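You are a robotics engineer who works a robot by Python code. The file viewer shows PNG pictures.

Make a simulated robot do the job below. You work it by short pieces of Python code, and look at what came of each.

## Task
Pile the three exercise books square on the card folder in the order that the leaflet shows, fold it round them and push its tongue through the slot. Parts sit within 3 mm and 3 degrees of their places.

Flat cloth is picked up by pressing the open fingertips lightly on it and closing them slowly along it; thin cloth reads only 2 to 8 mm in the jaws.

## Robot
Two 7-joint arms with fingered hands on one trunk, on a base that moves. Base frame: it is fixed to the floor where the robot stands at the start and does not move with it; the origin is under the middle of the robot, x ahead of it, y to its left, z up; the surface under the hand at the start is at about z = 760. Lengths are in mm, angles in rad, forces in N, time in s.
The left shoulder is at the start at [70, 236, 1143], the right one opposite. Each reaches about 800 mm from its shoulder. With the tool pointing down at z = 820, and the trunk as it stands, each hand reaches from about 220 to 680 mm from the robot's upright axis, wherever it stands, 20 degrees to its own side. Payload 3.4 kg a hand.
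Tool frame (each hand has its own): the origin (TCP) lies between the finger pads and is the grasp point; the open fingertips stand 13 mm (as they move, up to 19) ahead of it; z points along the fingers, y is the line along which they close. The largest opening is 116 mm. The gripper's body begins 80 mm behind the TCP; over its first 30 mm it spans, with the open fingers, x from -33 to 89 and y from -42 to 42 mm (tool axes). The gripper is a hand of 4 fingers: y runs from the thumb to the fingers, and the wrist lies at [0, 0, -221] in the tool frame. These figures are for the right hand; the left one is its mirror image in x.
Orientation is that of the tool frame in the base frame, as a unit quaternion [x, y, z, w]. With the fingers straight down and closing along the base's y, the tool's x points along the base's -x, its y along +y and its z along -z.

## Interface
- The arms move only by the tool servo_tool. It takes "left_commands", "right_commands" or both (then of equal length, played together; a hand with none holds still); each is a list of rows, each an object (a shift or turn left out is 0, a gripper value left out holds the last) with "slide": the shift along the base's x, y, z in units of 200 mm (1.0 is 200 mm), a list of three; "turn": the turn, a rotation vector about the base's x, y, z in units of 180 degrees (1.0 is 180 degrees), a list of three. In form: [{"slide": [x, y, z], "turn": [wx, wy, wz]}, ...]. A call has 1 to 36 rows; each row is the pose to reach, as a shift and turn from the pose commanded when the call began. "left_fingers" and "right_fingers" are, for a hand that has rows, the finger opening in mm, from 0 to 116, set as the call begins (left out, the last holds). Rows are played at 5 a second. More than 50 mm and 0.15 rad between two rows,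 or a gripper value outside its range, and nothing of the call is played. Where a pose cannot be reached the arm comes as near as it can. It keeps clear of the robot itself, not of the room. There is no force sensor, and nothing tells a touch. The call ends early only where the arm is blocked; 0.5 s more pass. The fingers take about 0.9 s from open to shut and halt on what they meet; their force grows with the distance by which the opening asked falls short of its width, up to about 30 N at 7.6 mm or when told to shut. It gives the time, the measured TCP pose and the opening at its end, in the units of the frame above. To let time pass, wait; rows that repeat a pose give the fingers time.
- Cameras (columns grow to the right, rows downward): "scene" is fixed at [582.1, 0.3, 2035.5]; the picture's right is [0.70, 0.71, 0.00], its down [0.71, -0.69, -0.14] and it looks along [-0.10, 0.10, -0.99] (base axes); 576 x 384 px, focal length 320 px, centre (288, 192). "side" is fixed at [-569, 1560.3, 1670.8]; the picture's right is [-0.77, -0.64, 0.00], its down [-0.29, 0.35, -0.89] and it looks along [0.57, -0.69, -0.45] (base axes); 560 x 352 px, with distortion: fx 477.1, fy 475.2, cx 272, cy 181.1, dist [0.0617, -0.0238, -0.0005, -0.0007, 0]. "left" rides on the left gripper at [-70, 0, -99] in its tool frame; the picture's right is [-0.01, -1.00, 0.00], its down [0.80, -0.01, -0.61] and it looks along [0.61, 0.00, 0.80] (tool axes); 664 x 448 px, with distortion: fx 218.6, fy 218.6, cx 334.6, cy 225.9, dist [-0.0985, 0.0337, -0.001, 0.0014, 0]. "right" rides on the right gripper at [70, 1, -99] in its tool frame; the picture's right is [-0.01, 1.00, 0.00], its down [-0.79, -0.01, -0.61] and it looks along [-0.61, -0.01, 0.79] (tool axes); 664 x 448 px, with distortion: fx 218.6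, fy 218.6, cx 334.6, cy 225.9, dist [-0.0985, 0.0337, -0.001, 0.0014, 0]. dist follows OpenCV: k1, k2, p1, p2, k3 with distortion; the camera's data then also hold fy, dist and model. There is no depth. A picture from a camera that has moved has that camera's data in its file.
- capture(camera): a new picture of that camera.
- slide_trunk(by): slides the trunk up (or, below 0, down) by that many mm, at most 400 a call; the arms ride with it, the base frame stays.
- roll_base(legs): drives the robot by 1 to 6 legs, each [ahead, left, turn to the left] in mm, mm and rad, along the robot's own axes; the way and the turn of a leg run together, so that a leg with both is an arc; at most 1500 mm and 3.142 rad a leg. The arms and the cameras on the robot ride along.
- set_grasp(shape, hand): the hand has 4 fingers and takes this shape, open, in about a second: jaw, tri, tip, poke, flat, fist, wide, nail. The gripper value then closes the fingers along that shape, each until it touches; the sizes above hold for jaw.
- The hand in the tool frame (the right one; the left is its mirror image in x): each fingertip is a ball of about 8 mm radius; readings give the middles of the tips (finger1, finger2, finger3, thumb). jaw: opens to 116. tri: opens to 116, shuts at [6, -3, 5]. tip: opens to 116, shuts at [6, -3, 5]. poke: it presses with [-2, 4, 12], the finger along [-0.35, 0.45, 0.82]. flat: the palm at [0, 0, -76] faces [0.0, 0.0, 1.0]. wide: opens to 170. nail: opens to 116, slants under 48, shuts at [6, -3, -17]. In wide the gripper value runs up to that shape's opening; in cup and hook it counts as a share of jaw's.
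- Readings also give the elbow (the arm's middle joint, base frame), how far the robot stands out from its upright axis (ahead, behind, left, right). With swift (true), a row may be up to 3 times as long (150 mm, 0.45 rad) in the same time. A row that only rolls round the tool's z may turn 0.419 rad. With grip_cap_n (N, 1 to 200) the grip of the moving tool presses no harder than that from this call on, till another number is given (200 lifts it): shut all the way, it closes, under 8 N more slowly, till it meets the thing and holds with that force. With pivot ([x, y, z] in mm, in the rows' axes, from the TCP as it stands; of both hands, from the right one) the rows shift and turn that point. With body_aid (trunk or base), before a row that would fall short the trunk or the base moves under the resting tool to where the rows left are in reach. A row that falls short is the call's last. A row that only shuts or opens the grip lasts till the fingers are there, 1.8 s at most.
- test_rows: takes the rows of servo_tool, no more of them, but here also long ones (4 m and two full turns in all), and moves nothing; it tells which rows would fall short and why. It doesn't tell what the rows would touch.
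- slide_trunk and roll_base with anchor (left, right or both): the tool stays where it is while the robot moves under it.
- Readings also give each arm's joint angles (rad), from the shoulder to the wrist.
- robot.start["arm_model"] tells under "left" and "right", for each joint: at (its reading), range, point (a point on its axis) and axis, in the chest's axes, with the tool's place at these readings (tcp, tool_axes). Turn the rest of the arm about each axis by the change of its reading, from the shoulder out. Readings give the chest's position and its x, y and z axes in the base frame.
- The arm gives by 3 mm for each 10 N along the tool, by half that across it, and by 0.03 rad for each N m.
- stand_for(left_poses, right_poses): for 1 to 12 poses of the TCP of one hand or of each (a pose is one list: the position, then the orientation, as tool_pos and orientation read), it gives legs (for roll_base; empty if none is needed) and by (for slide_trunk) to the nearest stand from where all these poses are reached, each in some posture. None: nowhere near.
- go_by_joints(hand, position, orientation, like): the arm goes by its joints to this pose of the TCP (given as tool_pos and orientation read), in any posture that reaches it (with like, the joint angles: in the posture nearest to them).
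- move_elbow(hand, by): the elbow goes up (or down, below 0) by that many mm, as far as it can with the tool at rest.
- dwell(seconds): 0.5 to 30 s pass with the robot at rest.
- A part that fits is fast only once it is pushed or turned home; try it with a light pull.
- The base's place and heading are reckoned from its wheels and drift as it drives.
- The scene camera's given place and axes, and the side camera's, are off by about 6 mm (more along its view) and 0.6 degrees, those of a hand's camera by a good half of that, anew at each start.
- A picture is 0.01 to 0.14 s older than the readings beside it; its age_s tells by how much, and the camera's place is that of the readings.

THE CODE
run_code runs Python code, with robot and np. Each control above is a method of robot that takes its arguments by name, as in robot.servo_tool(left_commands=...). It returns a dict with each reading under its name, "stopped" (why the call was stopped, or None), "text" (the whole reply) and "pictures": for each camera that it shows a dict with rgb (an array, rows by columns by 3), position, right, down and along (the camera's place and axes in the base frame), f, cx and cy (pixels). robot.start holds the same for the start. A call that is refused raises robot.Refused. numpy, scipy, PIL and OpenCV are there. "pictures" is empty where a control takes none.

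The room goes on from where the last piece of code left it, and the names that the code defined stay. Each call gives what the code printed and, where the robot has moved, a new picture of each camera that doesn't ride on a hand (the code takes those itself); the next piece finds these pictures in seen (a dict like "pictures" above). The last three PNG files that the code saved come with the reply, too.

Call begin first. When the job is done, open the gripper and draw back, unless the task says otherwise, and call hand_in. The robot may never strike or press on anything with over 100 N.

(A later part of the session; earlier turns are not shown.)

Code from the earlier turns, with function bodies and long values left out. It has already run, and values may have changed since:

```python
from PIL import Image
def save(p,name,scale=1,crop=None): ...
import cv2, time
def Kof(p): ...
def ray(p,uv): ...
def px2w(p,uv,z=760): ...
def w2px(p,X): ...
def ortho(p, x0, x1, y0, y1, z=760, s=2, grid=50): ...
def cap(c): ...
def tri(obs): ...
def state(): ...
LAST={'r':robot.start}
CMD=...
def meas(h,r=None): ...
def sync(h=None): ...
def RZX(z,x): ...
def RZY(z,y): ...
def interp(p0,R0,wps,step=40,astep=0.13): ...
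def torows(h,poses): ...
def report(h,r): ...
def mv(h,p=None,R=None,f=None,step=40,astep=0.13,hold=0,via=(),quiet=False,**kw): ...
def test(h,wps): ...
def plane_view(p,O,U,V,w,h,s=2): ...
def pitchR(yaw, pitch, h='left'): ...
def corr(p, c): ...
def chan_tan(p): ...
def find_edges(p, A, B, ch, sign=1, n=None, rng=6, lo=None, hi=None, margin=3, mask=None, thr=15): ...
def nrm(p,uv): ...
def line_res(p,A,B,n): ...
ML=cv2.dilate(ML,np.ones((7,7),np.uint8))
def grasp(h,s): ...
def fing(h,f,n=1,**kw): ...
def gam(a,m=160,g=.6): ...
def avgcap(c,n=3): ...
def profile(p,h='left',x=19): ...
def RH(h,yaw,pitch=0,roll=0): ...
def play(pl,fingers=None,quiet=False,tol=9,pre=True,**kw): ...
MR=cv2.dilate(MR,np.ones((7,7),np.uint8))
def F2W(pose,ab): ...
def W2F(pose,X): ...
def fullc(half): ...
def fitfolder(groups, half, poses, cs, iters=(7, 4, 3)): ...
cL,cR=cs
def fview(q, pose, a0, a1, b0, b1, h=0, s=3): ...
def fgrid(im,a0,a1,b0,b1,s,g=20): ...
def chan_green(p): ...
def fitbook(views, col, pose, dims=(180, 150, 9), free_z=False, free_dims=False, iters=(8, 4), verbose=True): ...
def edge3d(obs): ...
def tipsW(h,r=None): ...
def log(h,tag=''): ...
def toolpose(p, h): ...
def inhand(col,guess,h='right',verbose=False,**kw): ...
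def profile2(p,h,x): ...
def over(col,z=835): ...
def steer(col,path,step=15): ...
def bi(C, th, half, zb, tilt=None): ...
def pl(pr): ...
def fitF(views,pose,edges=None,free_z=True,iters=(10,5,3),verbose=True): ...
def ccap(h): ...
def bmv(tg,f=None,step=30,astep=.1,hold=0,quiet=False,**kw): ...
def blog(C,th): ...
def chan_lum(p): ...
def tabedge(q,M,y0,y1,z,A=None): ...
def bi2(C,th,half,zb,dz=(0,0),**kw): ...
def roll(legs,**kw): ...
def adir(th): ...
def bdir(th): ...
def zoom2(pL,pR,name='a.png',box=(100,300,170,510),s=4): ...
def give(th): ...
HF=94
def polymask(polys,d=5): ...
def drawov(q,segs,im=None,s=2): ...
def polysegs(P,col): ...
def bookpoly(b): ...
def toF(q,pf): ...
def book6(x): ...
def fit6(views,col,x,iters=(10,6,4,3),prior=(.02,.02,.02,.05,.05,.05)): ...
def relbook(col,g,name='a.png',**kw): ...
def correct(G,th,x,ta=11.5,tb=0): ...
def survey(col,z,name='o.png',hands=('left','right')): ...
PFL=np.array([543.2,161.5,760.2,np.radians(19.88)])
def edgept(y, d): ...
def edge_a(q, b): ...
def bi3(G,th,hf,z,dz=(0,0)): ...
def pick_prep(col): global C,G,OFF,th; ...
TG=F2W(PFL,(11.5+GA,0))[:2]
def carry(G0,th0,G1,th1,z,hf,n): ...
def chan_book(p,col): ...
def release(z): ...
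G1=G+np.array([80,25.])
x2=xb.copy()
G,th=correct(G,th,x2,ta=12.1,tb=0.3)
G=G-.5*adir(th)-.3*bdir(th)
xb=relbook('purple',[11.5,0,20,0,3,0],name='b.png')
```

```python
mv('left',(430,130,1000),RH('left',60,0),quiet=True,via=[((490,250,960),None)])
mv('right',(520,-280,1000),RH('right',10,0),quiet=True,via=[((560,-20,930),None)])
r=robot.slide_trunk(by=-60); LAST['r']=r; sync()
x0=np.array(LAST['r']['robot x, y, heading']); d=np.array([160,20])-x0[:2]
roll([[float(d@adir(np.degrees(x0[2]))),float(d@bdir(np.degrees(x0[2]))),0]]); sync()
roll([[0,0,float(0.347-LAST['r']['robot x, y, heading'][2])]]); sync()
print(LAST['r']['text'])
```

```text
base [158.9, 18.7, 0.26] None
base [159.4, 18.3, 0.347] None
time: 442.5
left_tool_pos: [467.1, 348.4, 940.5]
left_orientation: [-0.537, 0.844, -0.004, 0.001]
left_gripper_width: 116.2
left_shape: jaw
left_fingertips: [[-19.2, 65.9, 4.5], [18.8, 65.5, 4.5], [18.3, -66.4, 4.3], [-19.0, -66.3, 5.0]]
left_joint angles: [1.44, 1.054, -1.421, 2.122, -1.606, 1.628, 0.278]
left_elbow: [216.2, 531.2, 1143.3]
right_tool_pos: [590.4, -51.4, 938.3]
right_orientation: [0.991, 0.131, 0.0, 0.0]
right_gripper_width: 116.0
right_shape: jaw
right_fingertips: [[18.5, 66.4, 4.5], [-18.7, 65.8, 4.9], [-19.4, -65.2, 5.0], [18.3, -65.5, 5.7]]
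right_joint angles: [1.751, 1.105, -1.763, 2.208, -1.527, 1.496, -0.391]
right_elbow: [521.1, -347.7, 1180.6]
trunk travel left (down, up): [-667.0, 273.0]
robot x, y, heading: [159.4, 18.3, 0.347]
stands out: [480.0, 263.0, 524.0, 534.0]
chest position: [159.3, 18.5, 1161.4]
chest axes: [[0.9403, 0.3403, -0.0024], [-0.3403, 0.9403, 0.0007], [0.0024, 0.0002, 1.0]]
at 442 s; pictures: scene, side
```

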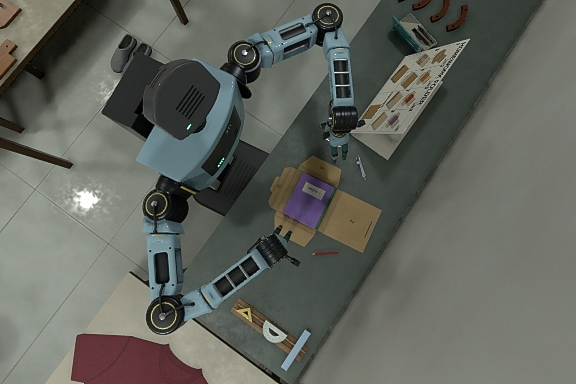

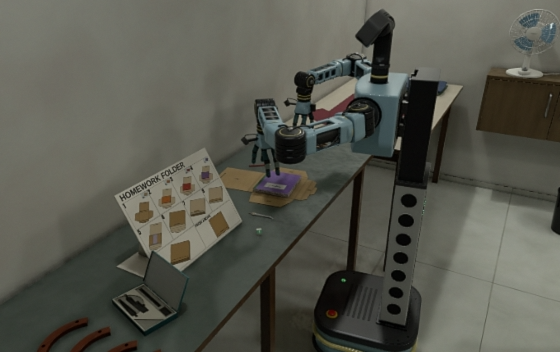

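```python
PF=np.array([544.4,160.3,760,np.radians(19.8)])
def FP(a,b,h): return F2W(PF,(a,b,h))
def RF(h,yaw=0,pitch=0,roll=0): return RH(h,np.degrees(PF[3])+yaw,pitch,roll)
mv('left',FP(0,150,150),RF('left',90,5),hold=1,quiet=True); mv('right',FP(20,-130,150),RF('right',0,15),hold=1,quiet=True)
pl_=fitF([(ccap('left'),ML)],PF); pr_=fitF([(ccap('right'),MR)],PF+[0,0,4,0])
PF=(pl_+pr_)/2; PF[2]=760; print(PF[:2],np.degrees(PF[3]))
grasp('right','nail'); fing('right',40,4)
def flog(h,tag=''):
    r=LAST['r']; P,R=meas(h); T=W2F(PF,tipsW(h)); e=W2F([0,0,0,PF[3]],P-CMD[h][0])
    print(tag,h,'tcp',W2F(PF,P),'err',e,'w',r[h+'_gripper_width'],'tips',' '.join(str(t) for t in T))
mv('left',FP(10,40,45),RF('left',90),f=70,hold=2,quiet=True); flog('left')
for z in (33,30,28): mv('left',FP(10,40,z),step=6,hold=1,quiet=True); flog('left')
def tipat(R,tool,a,b,h): return FP(a,b,h)-R.apply(tool)
Rn=RF('right',0,0,10); NT=np.array([0,26.5,-15.5])
mv('right',tipat(Rn,NT,7,-190,30),Rn,hold=1,quiet=True); flog('right')
save(cap('right'),'a.png',2); save(cap('left'),'b.png',2)
```

```text
folder [543.4 160.4 760.2] 19.76 deg n 141 res 0.14
folder [544.5 161.3 764.5] 19.71 deg n 133 res 0.06
[544.  160.8] 19.734766645565383
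right nail 116.0 [[18.5, 66.4, 4.5], [-18.7, 65.8, 4.9], [-19.4, -65.2, 5.0], [18.3, -65.5, 5.7]]
right f 40 -> 39.7 [[19.1, 26.4, -17.0], [-20.0, 26.0, -16.3], [-19.3, -25.9, -15.6], [19.3, -26.1, -15.9]]
 left tcp [ 8.6 42.1 45.5] err [-1.4  2.1  0.5] w 71.3 tips [-34.3  60.5  41.6] [-35.   22.7  40.6] [50.9 22.9 40.1] [52.1 61.1 40.8]
 left tcp [ 8.3 43.1 32.7] err [-1.7  3.1 -0.3] w 71.3 tips [-34.6  61.4  28.8] [-35.3  23.6  27.8] [51.4 23.7 27.7] [51.8 62.  28. ]
 left tcp [10.  42.8 31.3] err [-0.   2.8  1.3] w 70.9 tips [-33.1  61.7  26.2] [-33.8  23.5  26.4] [52.9 23.3 26.4] [53.5 61.6 26.6]
 left tcp [ 9.5 42.  31.1] err [-0.5  2.   3.1] w 68.3 tips [-32.7  61.1  27. ] [-33.2  23.1  27.2] [52.4 22.5 26.3] [53.4 60.1 27.3]
 right tcp [   7.1 -160.7   20.4] err [0.1 0.5 1.1] w 39.7 tips [  26.1 -189.7   32.5] [ -13.  -189.1   31.9] [ -12.1 -137.8   40.3] [  26.5 -137.8   40.6]
at 456 s; pictures: scene, side, a.png, b.png
```

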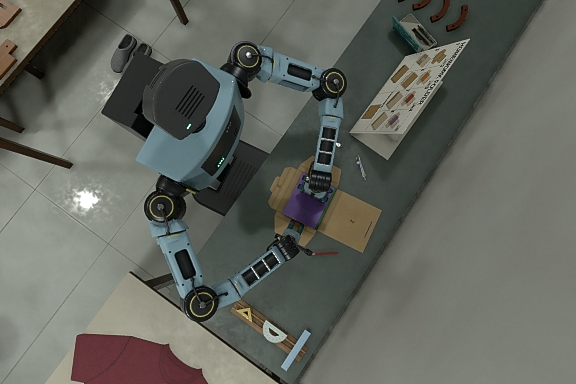

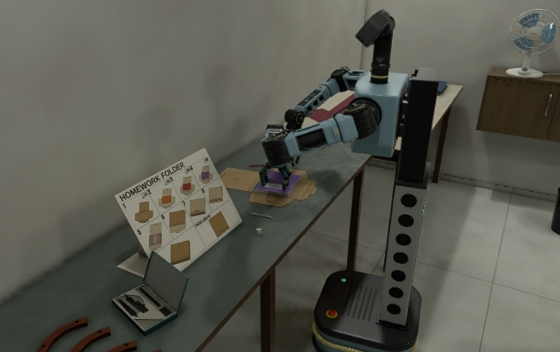

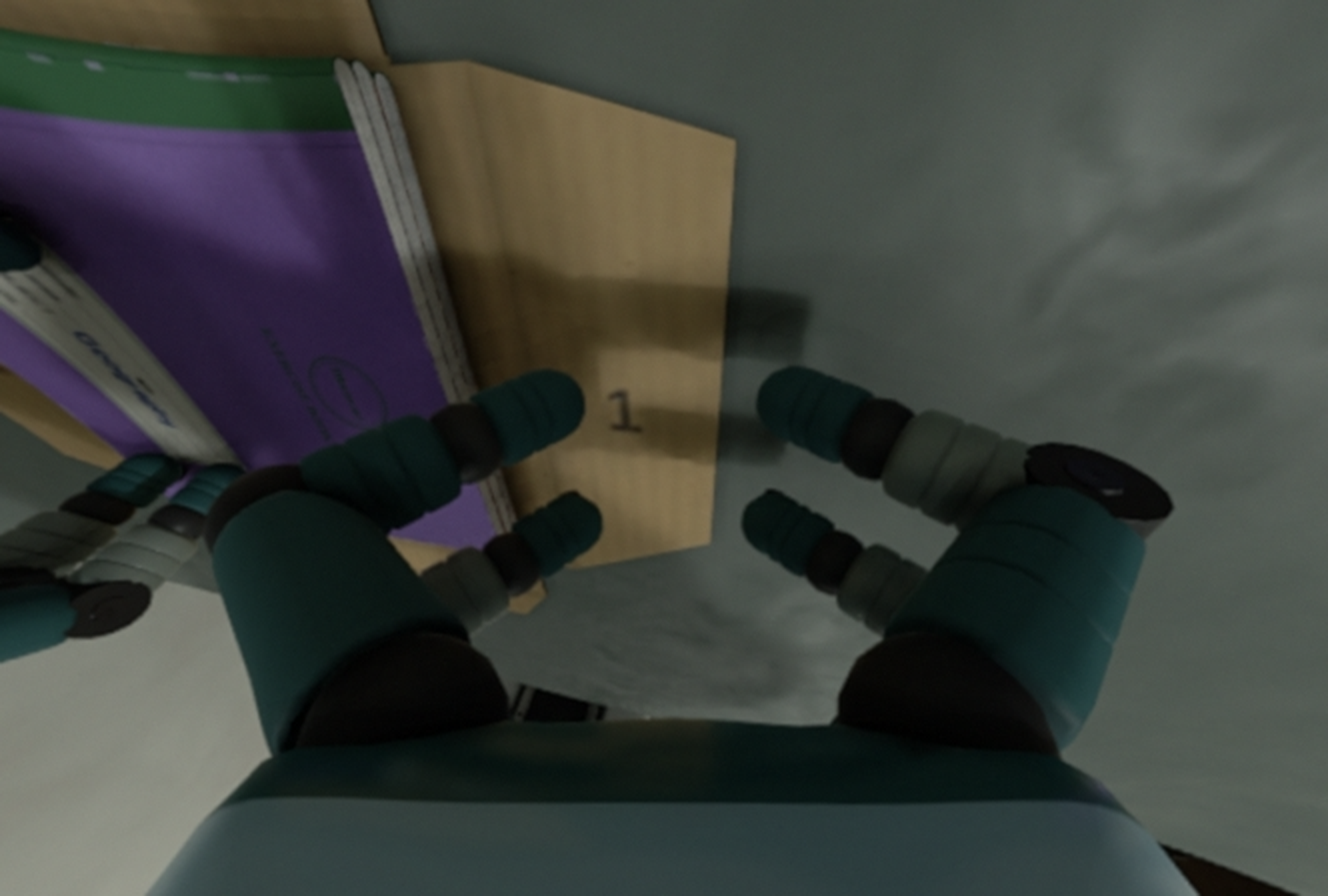

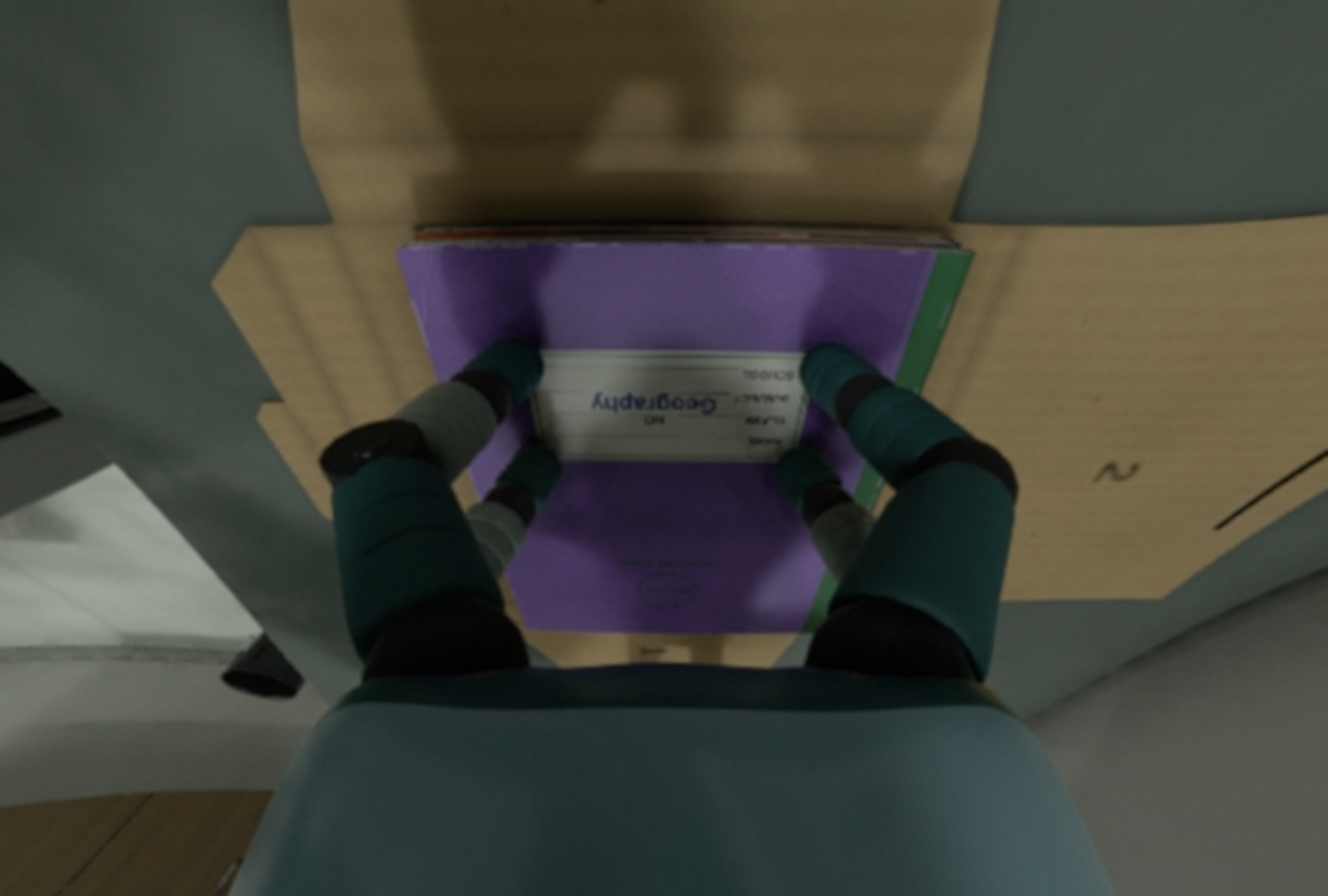

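```python
for z in (14,11,9,7.5):
    mv('right',tipat(Rn,NT,7,-187,z),Rn,hold=1,quiet=True,step=8); flog('right',z)
def zoomR(h='right',name='a.png',box=(130,330,230,480),s=5):
    p=avgcap(h,2); a=gam(p['rgb'],150)[box[0]:box[1],box[2]:box[3]]
    im=np.array(Image.fromarray(a).resize((a.shape[1]*s,a.shape[0]*s),Image.BICUBIC))
    if name: Image.fromarray(im).save(name)
    return im
zoomR();
```

```text
14 right tcp [   7.4 -156.6    4.5] err [0.4 1.6 1.2] w 39.7 tips [  26.4 -185.7   16.6] [ -12.7 -185.    16. ] [ -11.9 -133.8   24.4] [  26.7 -133.8   24.7]
11 right tcp [   6.9 -157.     1.6] err [-0.1  1.2  1.3] w 39.7 tips [  25.9 -186.    13.7] [ -13.2 -185.4   13.1] [ -12.3 -134.2   21.5] [  26.3 -134.2   21.8]
9 right tcp [   7.2 -157.     0.7] err [0.2 1.2 2.4] w 39.7 tips [  26.2 -186.    12.8] [ -12.9 -185.4   12.2] [ -12.  -134.2   20.6] [  26.6 -134.2   20.9]
7.5 right tcp [   7.1 -157.7   -1.8] err [0.1 0.5 1.4] w 39.7 tips [  26.1 -186.7   10.3] [ -13.  -186.1    9.7] [ -12.1 -134.9   18.1] [  26.5 -134.9   18.4]
at 460 s; pictures: scene, side, a.png
```

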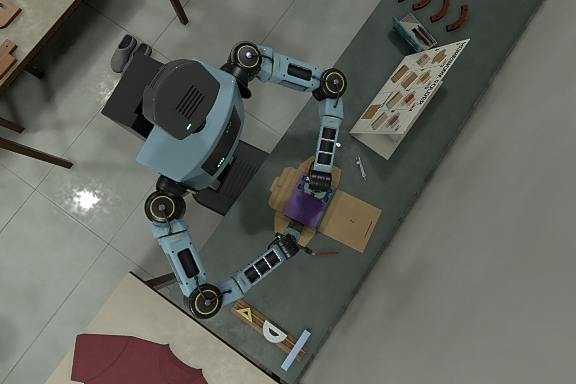

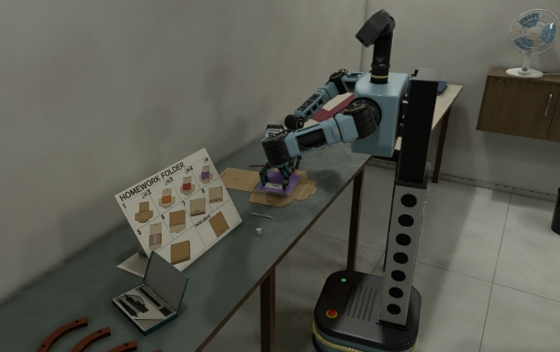

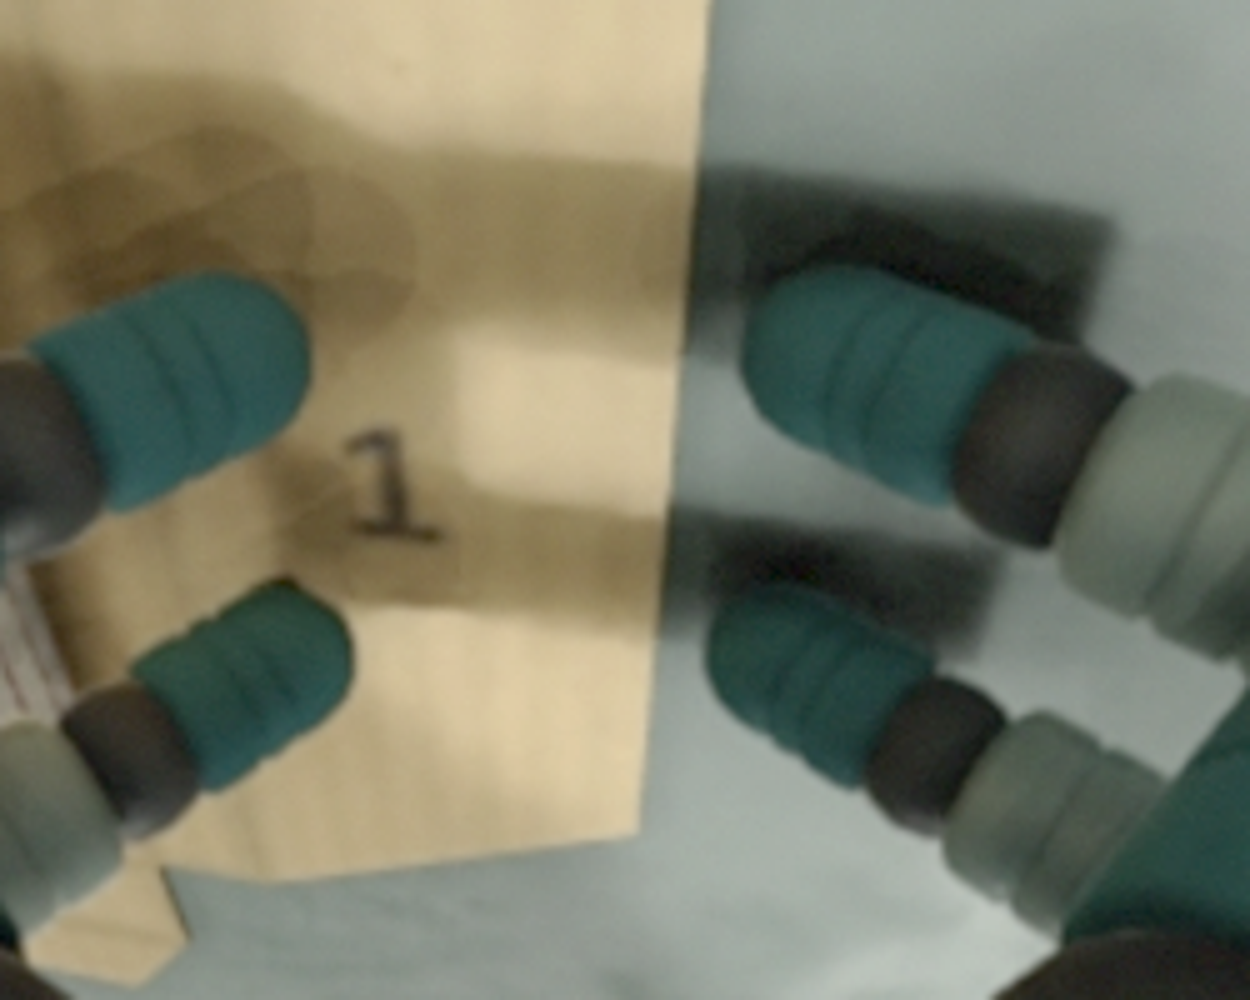

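```python
for z in (6,4.5):
    mv('right',tipat(Rn,NT,7,-187,z),Rn,hold=1,quiet=True,step=8); flog('right',z)
ims=[]
for b in (-180,-176,-173):
    mv('right',tipat(Rn,NT,7,b,4.5),Rn,hold=1,quiet=True,step=2); flog('right',b); ims.append(zoomR(name=None,box=(150,310,280,440),s=4))
Image.fromarray(np.hstack(ims)).save('a.png')
```

```text
6 right tcp [   5.9 -157.7   -2. ] err [-1.1  0.5  2.7] w 39.1 tips [  24.9 -186.7   10.1] [ -14.2 -186.1    9.5] [ -13.3 -134.8   17.9] [  25.3 -134.8   18.2]
4.5 right tcp [   6.  -157.5   -1.9] err [-1.   0.7  4.3] w 39.6 tips [  24.9 -186.5   10.4] [ -14.2 -185.8    9.7] [ -13.3 -134.6   17.8] [  25.3 -134.6   18.2]
-180 right tcp [   6.6 -151.5   -2. ] err [-0.4 -0.2  4.2] w 40.5 tips [  25.2 -181.2    8.4] [ -12.6 -180.6    9. ] [ -12.7 -128.4   17.7] [  25.9 -128.5   18.1]
-176 right tcp [   7.5 -147.4   -2.8] err [ 0.5 -0.2  3.4] w 39.8 tips [  26.2 -176.8    7.9] [ -11.6 -175.9    8.9] [ -11.7 -124.4   17. ] [  26.9 -124.5   17.3]
-173 right tcp [   8.1 -145.7   -2.3] err [ 1.1 -1.5  3.9] w 40.0 tips [  27.  -174.     8.9] [ -11.  -174.2    9.4] [ -11.1 -122.7   17.4] [  27.5 -122.8   17.8]
at 465 s; pictures: scene, side, a.png
```

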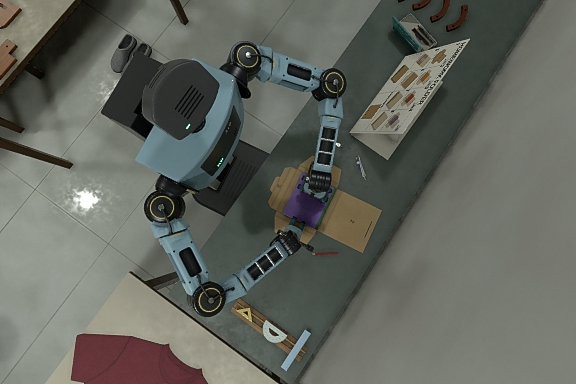

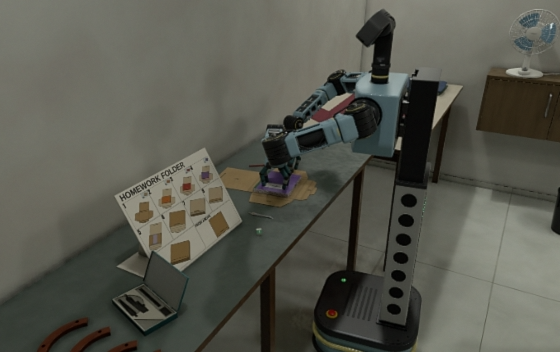

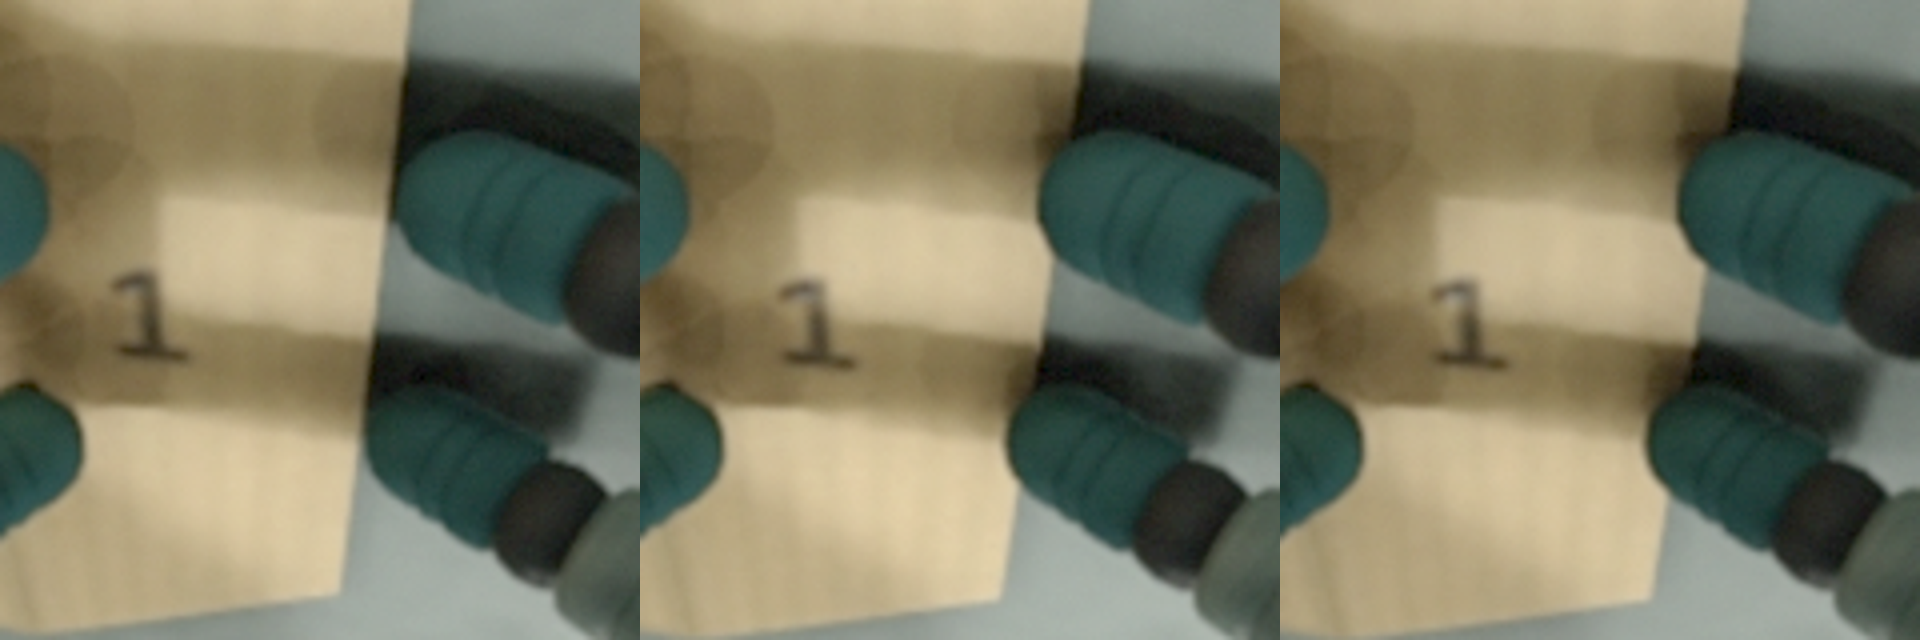

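```python
ims=[]
for b,z in ((-172,5),(-171.5,12),(-170,22)):
    mv('right',tipat(Rn,NT,7,b,z),Rn,hold=1,quiet=True,step=2); flog('right',b); ims.append(zoomR(name=None,box=(20,310,180,440),s=2))
Image.fromarray(np.hstack(ims)).save('a.png'); save(cap('left'),'b.png',2)
```

```text
-172 right tcp [   7.9 -145.3   -2.1] err [ 0.9 -2.1  3.6] w 39.9 tips [  26.7 -174.1    8.9] [  -9.9 -174.9    8.8] [ -11.4 -122.4   17.6] [  27.2 -122.3   18. ]
-171.5 right tcp [   7.2 -144.1    0.8] err [ 0.2 -1.4 -0.5] w 40.7 tips [  25.8 -173.6   10.3] [ -12.3 -173.6   11. ] [ -12.1 -121.4   20.8] [  26.5 -121.3   21. ]
-170 right tcp [   6.9 -142.8   11.5] err [-0.1 -1.6  0.2] w 39.6 tips [  25.7 -171.9   22.8] [ -12.4 -170.9   23.4] [ -12.4 -120.    31.4] [  26.2 -119.9   31.7]
at 470 s; pictures: scene, side, a.png, b.png
```

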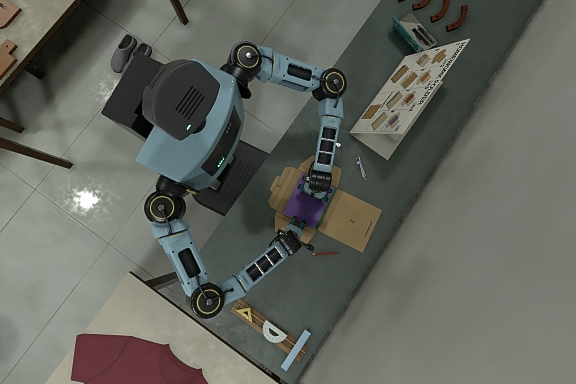

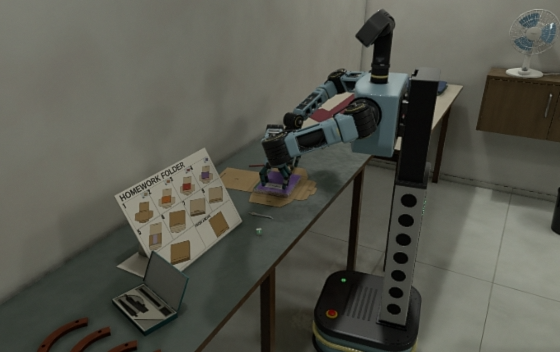

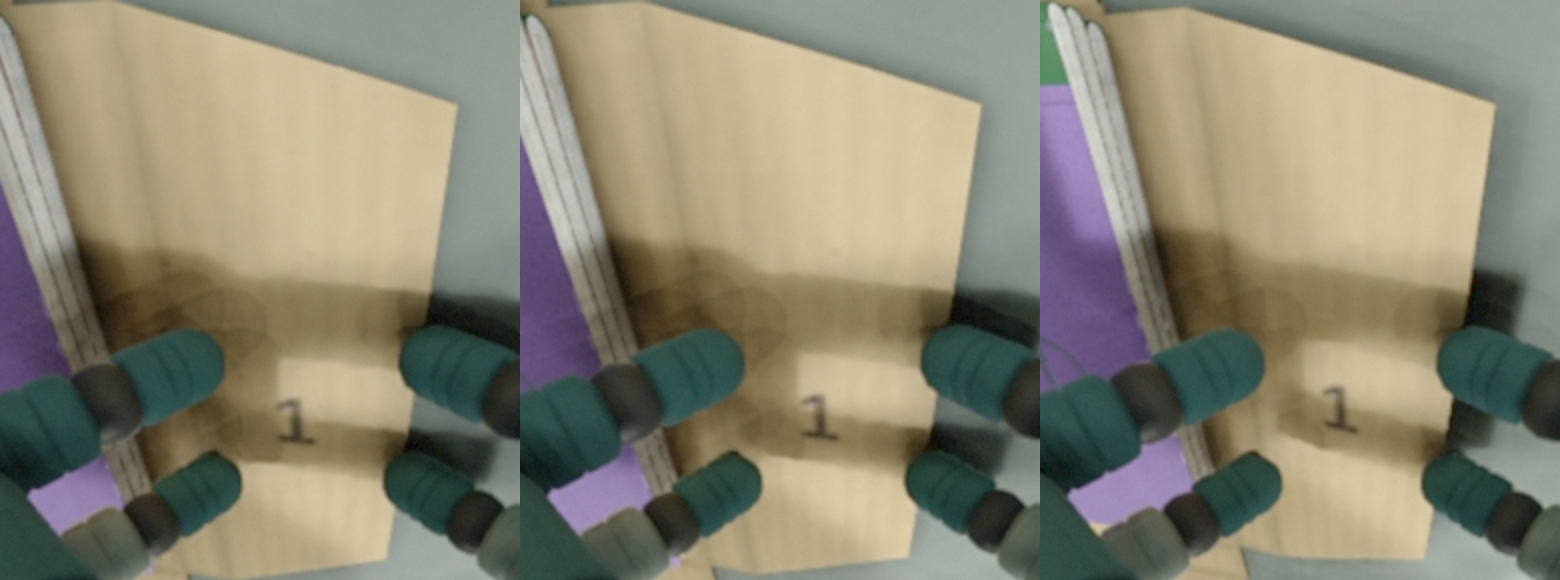

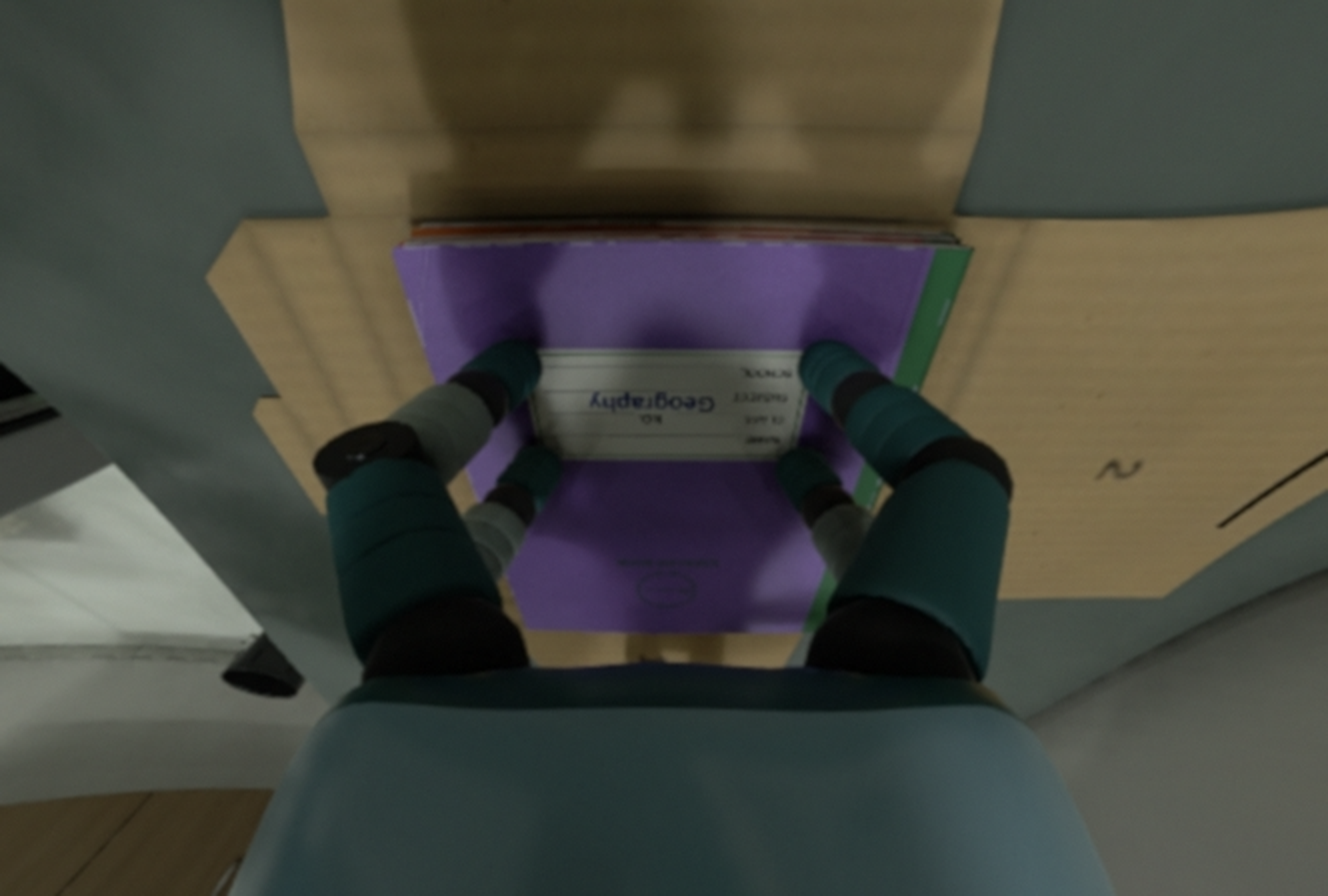

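```python
def arcpt(phi,hb=-91.8,r=80,sg=-1,off=(-.5,8.5)):
    return hb+sg*r*np.cos(np.radians(phi))+off[0],1+r*np.sin(np.radians(phi))+off[1]
ims=[]
for seg in ((12,16,20,25),(29,33,37,41,45)):
    ps=[(tipat(Rn,NT,7,*arcpt(f,r=79.7)),Rn) for f in seg]
    play({'right':ps+[ps[-1]]},quiet=True); flog('right',seg[-1]); ims.append(gam(cap('right')['rgb'])[:330])
Image.fromarray(np.vstack(ims)).resize((1328,1320),Image.BICUBIC).save('a.png'); save(cap('left'),'b.png',1.5)
```

```text
25 right tcp [   6.4 -135.3   33.7] err [-0.6  0.5  1.2] w 40.0 tips [  25.  -163.8   43.4] [ -12.9 -163.4   45.6] [ -12.9 -112.5   53.6] [  25.7 -112.4   54. ]
45 right tcp [   6.4 -119.3   55.9] err [-0.6  0.6  0.7] w 40.0 tips [  25.  -147.8   65.7] [ -12.9 -147.4   67.8] [-12.9 -96.5  75.8] [ 25.7 -96.4  76.1]
at 473 s; pictures: scene, side, a.png, b.png
```

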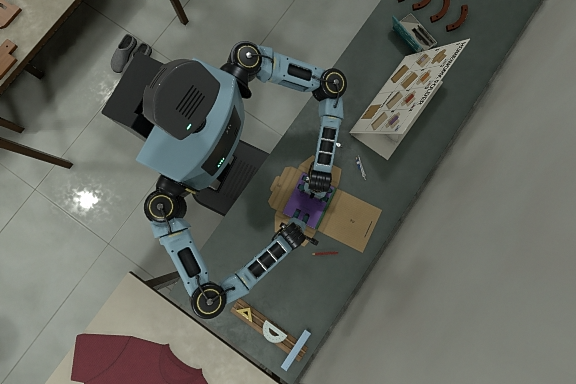

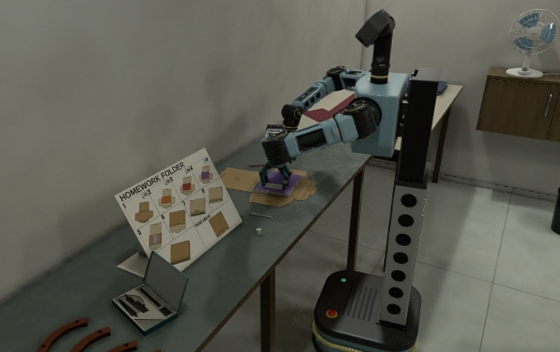

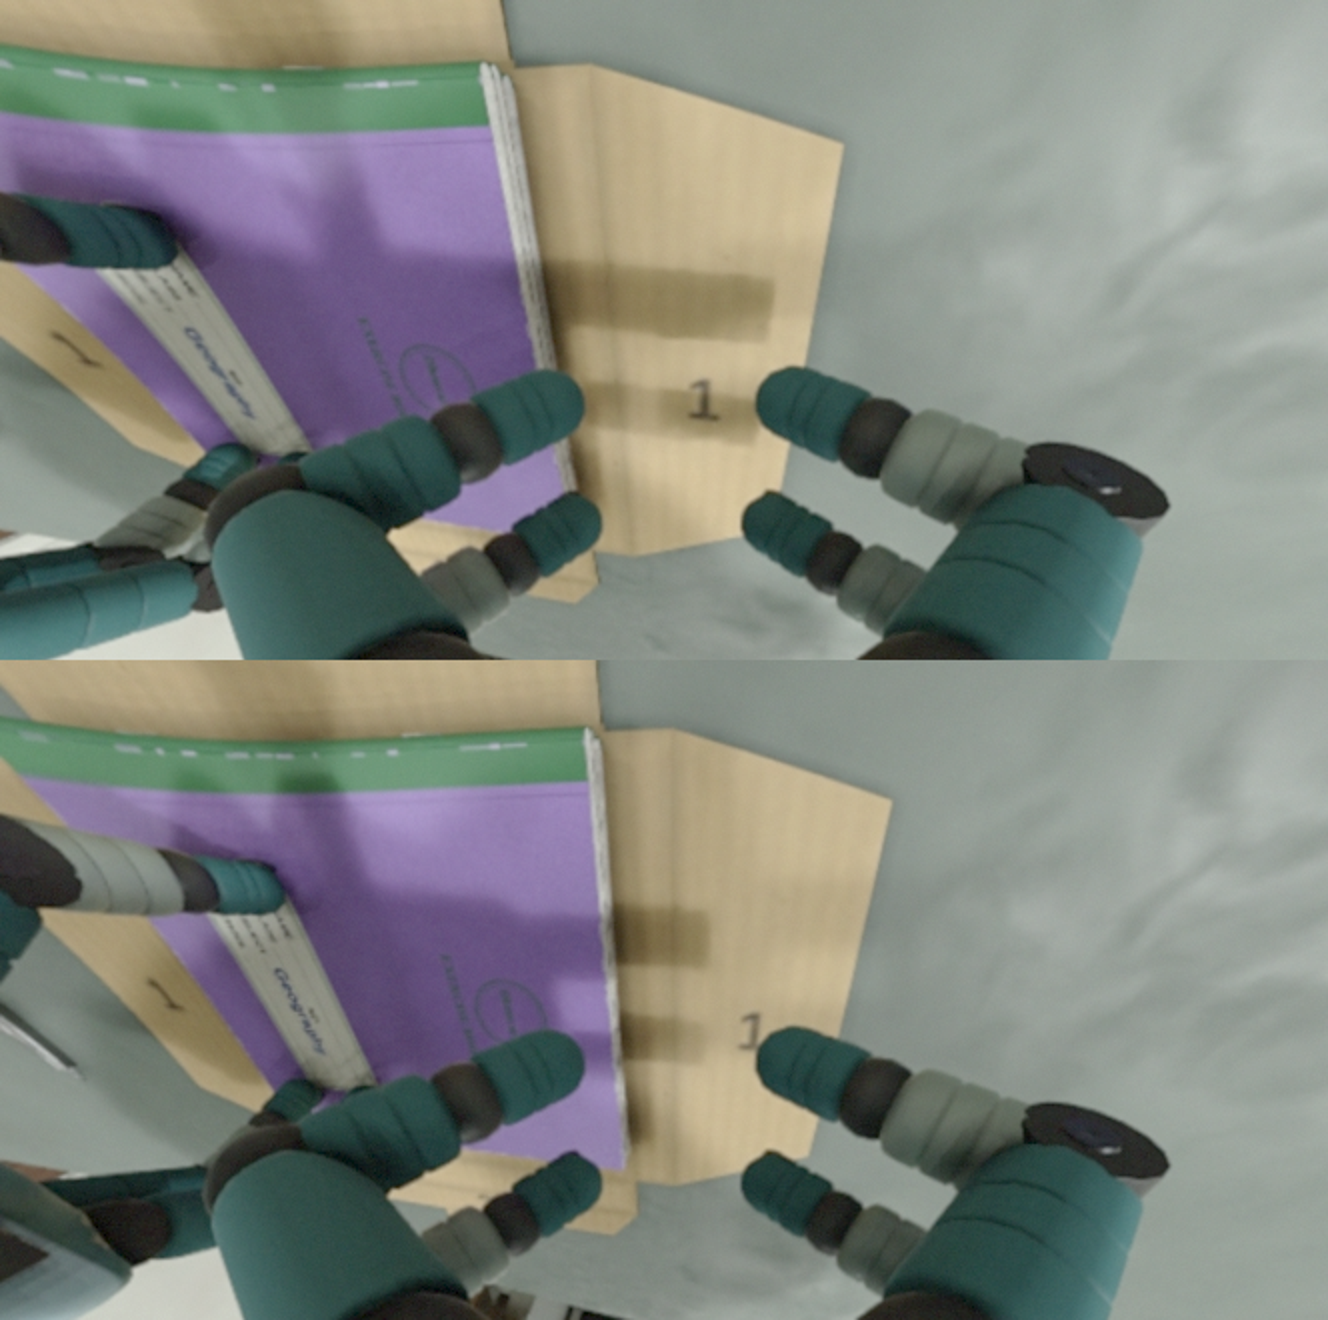

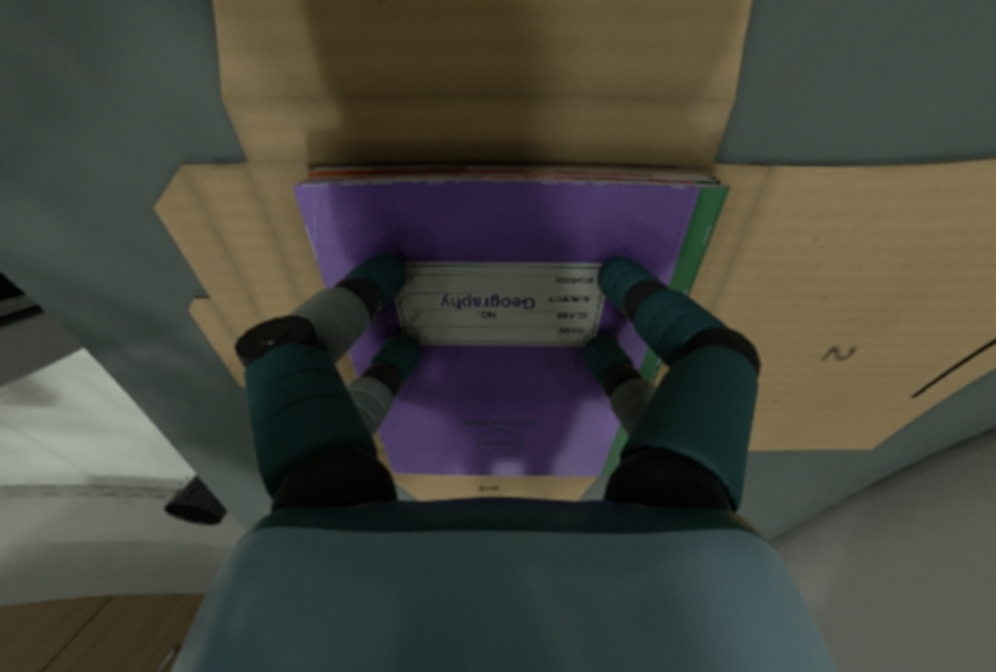

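```python
mv('left',FP(10,40,45),step=5,quiet=True)
bmv({'left':(FP(0,130,135),RF('left',90,-10)),'right':(FP(0,-130,135),RF('right',-90,-10))},f=116,hold=4,quiet=True); sync()
PFL=PF.copy(); survey('purple',16)
# cameras in the planes of the pile's side faces, looking back at the front corners
bmv({'left':(FP(-60,91,60),RF('left',180,-25)),'right':(FP(-60,-91,60),RF('right',-180+.01,-25))},hold=2,quiet=True) if False else None
```

```text
folder [543.1 161.5 760.1] 19.65 deg n 165 res 0.17
purple a,b,z,yaw,pitch,roll [10.93, -2.55, 16.0, -0.09, 0.0, -0.0] [(0, 50), (1, 50), (2, 50), (3, 50)] res 0.33
folder [543.  163.3 763.8] 19.66 deg n 163 res 0.11
purple a,b,z,yaw,pitch,roll [11.32, -3.25, 16.0, -0.01, -0.0, 0.0] [(0, 50), (1, 50), (2, 50), (3, 50)] res 0.31
at 479 s; pictures: scene, side, o.png
```

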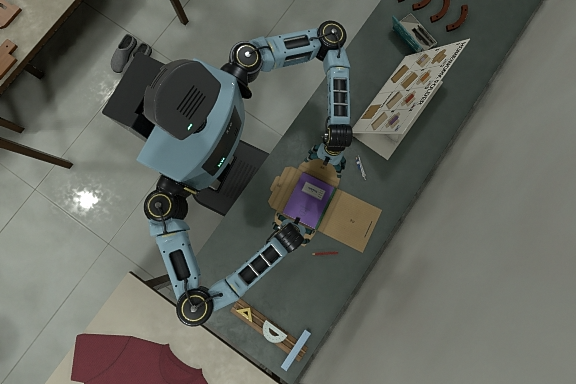

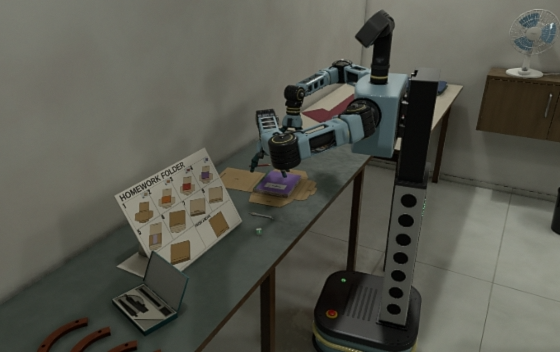

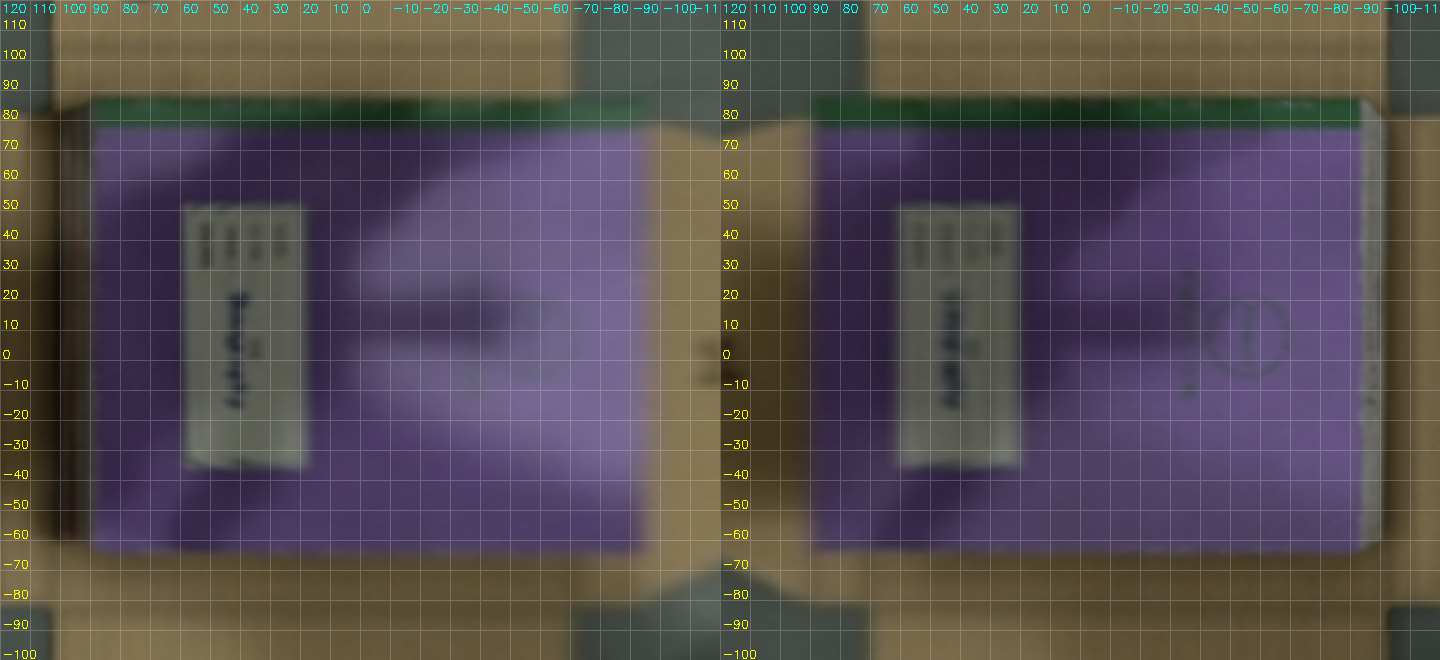

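```python
PF=np.array([543.05,162.4,760,np.radians(19.65)]); PFL=PF.copy()
grasp('right','jaw')
bmv({'left':(FP(60,120,110),RF('left',0,-10)),'right':(FP(60,-120,110),RF('right',0,-10))},quiet=True)
bmv({'left':(FP(75,91,45),RF('left',0,-22)),'right':(FP(75,-91,45),RF('right',0,-22))},hold=2,quiet=True)
def spineview(name='a.png'):
    ims=[]
    for h,sg,M,ed in(('left',1,ML,[0,1,2,3]),('right',-1,MR,[19,20,21,22])):
        q=corr(avgcap(h,3),cL if h=='left' else cR); pf=PF.copy(); pf[2]=760.2 if h=='left' else 764
        pf=fitF([(q,M)],pf,edges=ed,iters=(12,6,3)); qf=toF(q,pf); s=14
        im=gam(plane_view(qf,[86,sg*91-25,22],[0,1,0],[0,0,-1],50,28,s),130)
        for b in range(-20,21,5):
            c=int((25+b+(sg*90-sg*91))*s); cv2.line(im,(c,0),(c,25),(255,255,0),1); cv2.putText(im,str(sg*90+b),(c-10,38),0,.45,(255,255,0),1)
        c=int((25-sg*.5)*s); cv2.line(im,(c,45),(c,28*s),(255,0,0),1)
        ims.append(im); save(q,h+'.png',1.5)
    Image.fromarray(np.hstack(ims[::-1])).save(name)
spineview()
```

```text
right jaw 115.5 [[19.3, 65.6, 5.6], [-19.2, 66.0, 4.6], [-18.9, -66.7, 4.0], [19.3, -66.5, 5.7]]
folder [541.5 162.2 760.8] 19.56 deg n 30 res 0.07
folder [545.1 164.4 763.2] 19.36 deg n 32 res 0.07
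at 485 s; pictures: scene, side, left.png, right.png, a.png
```

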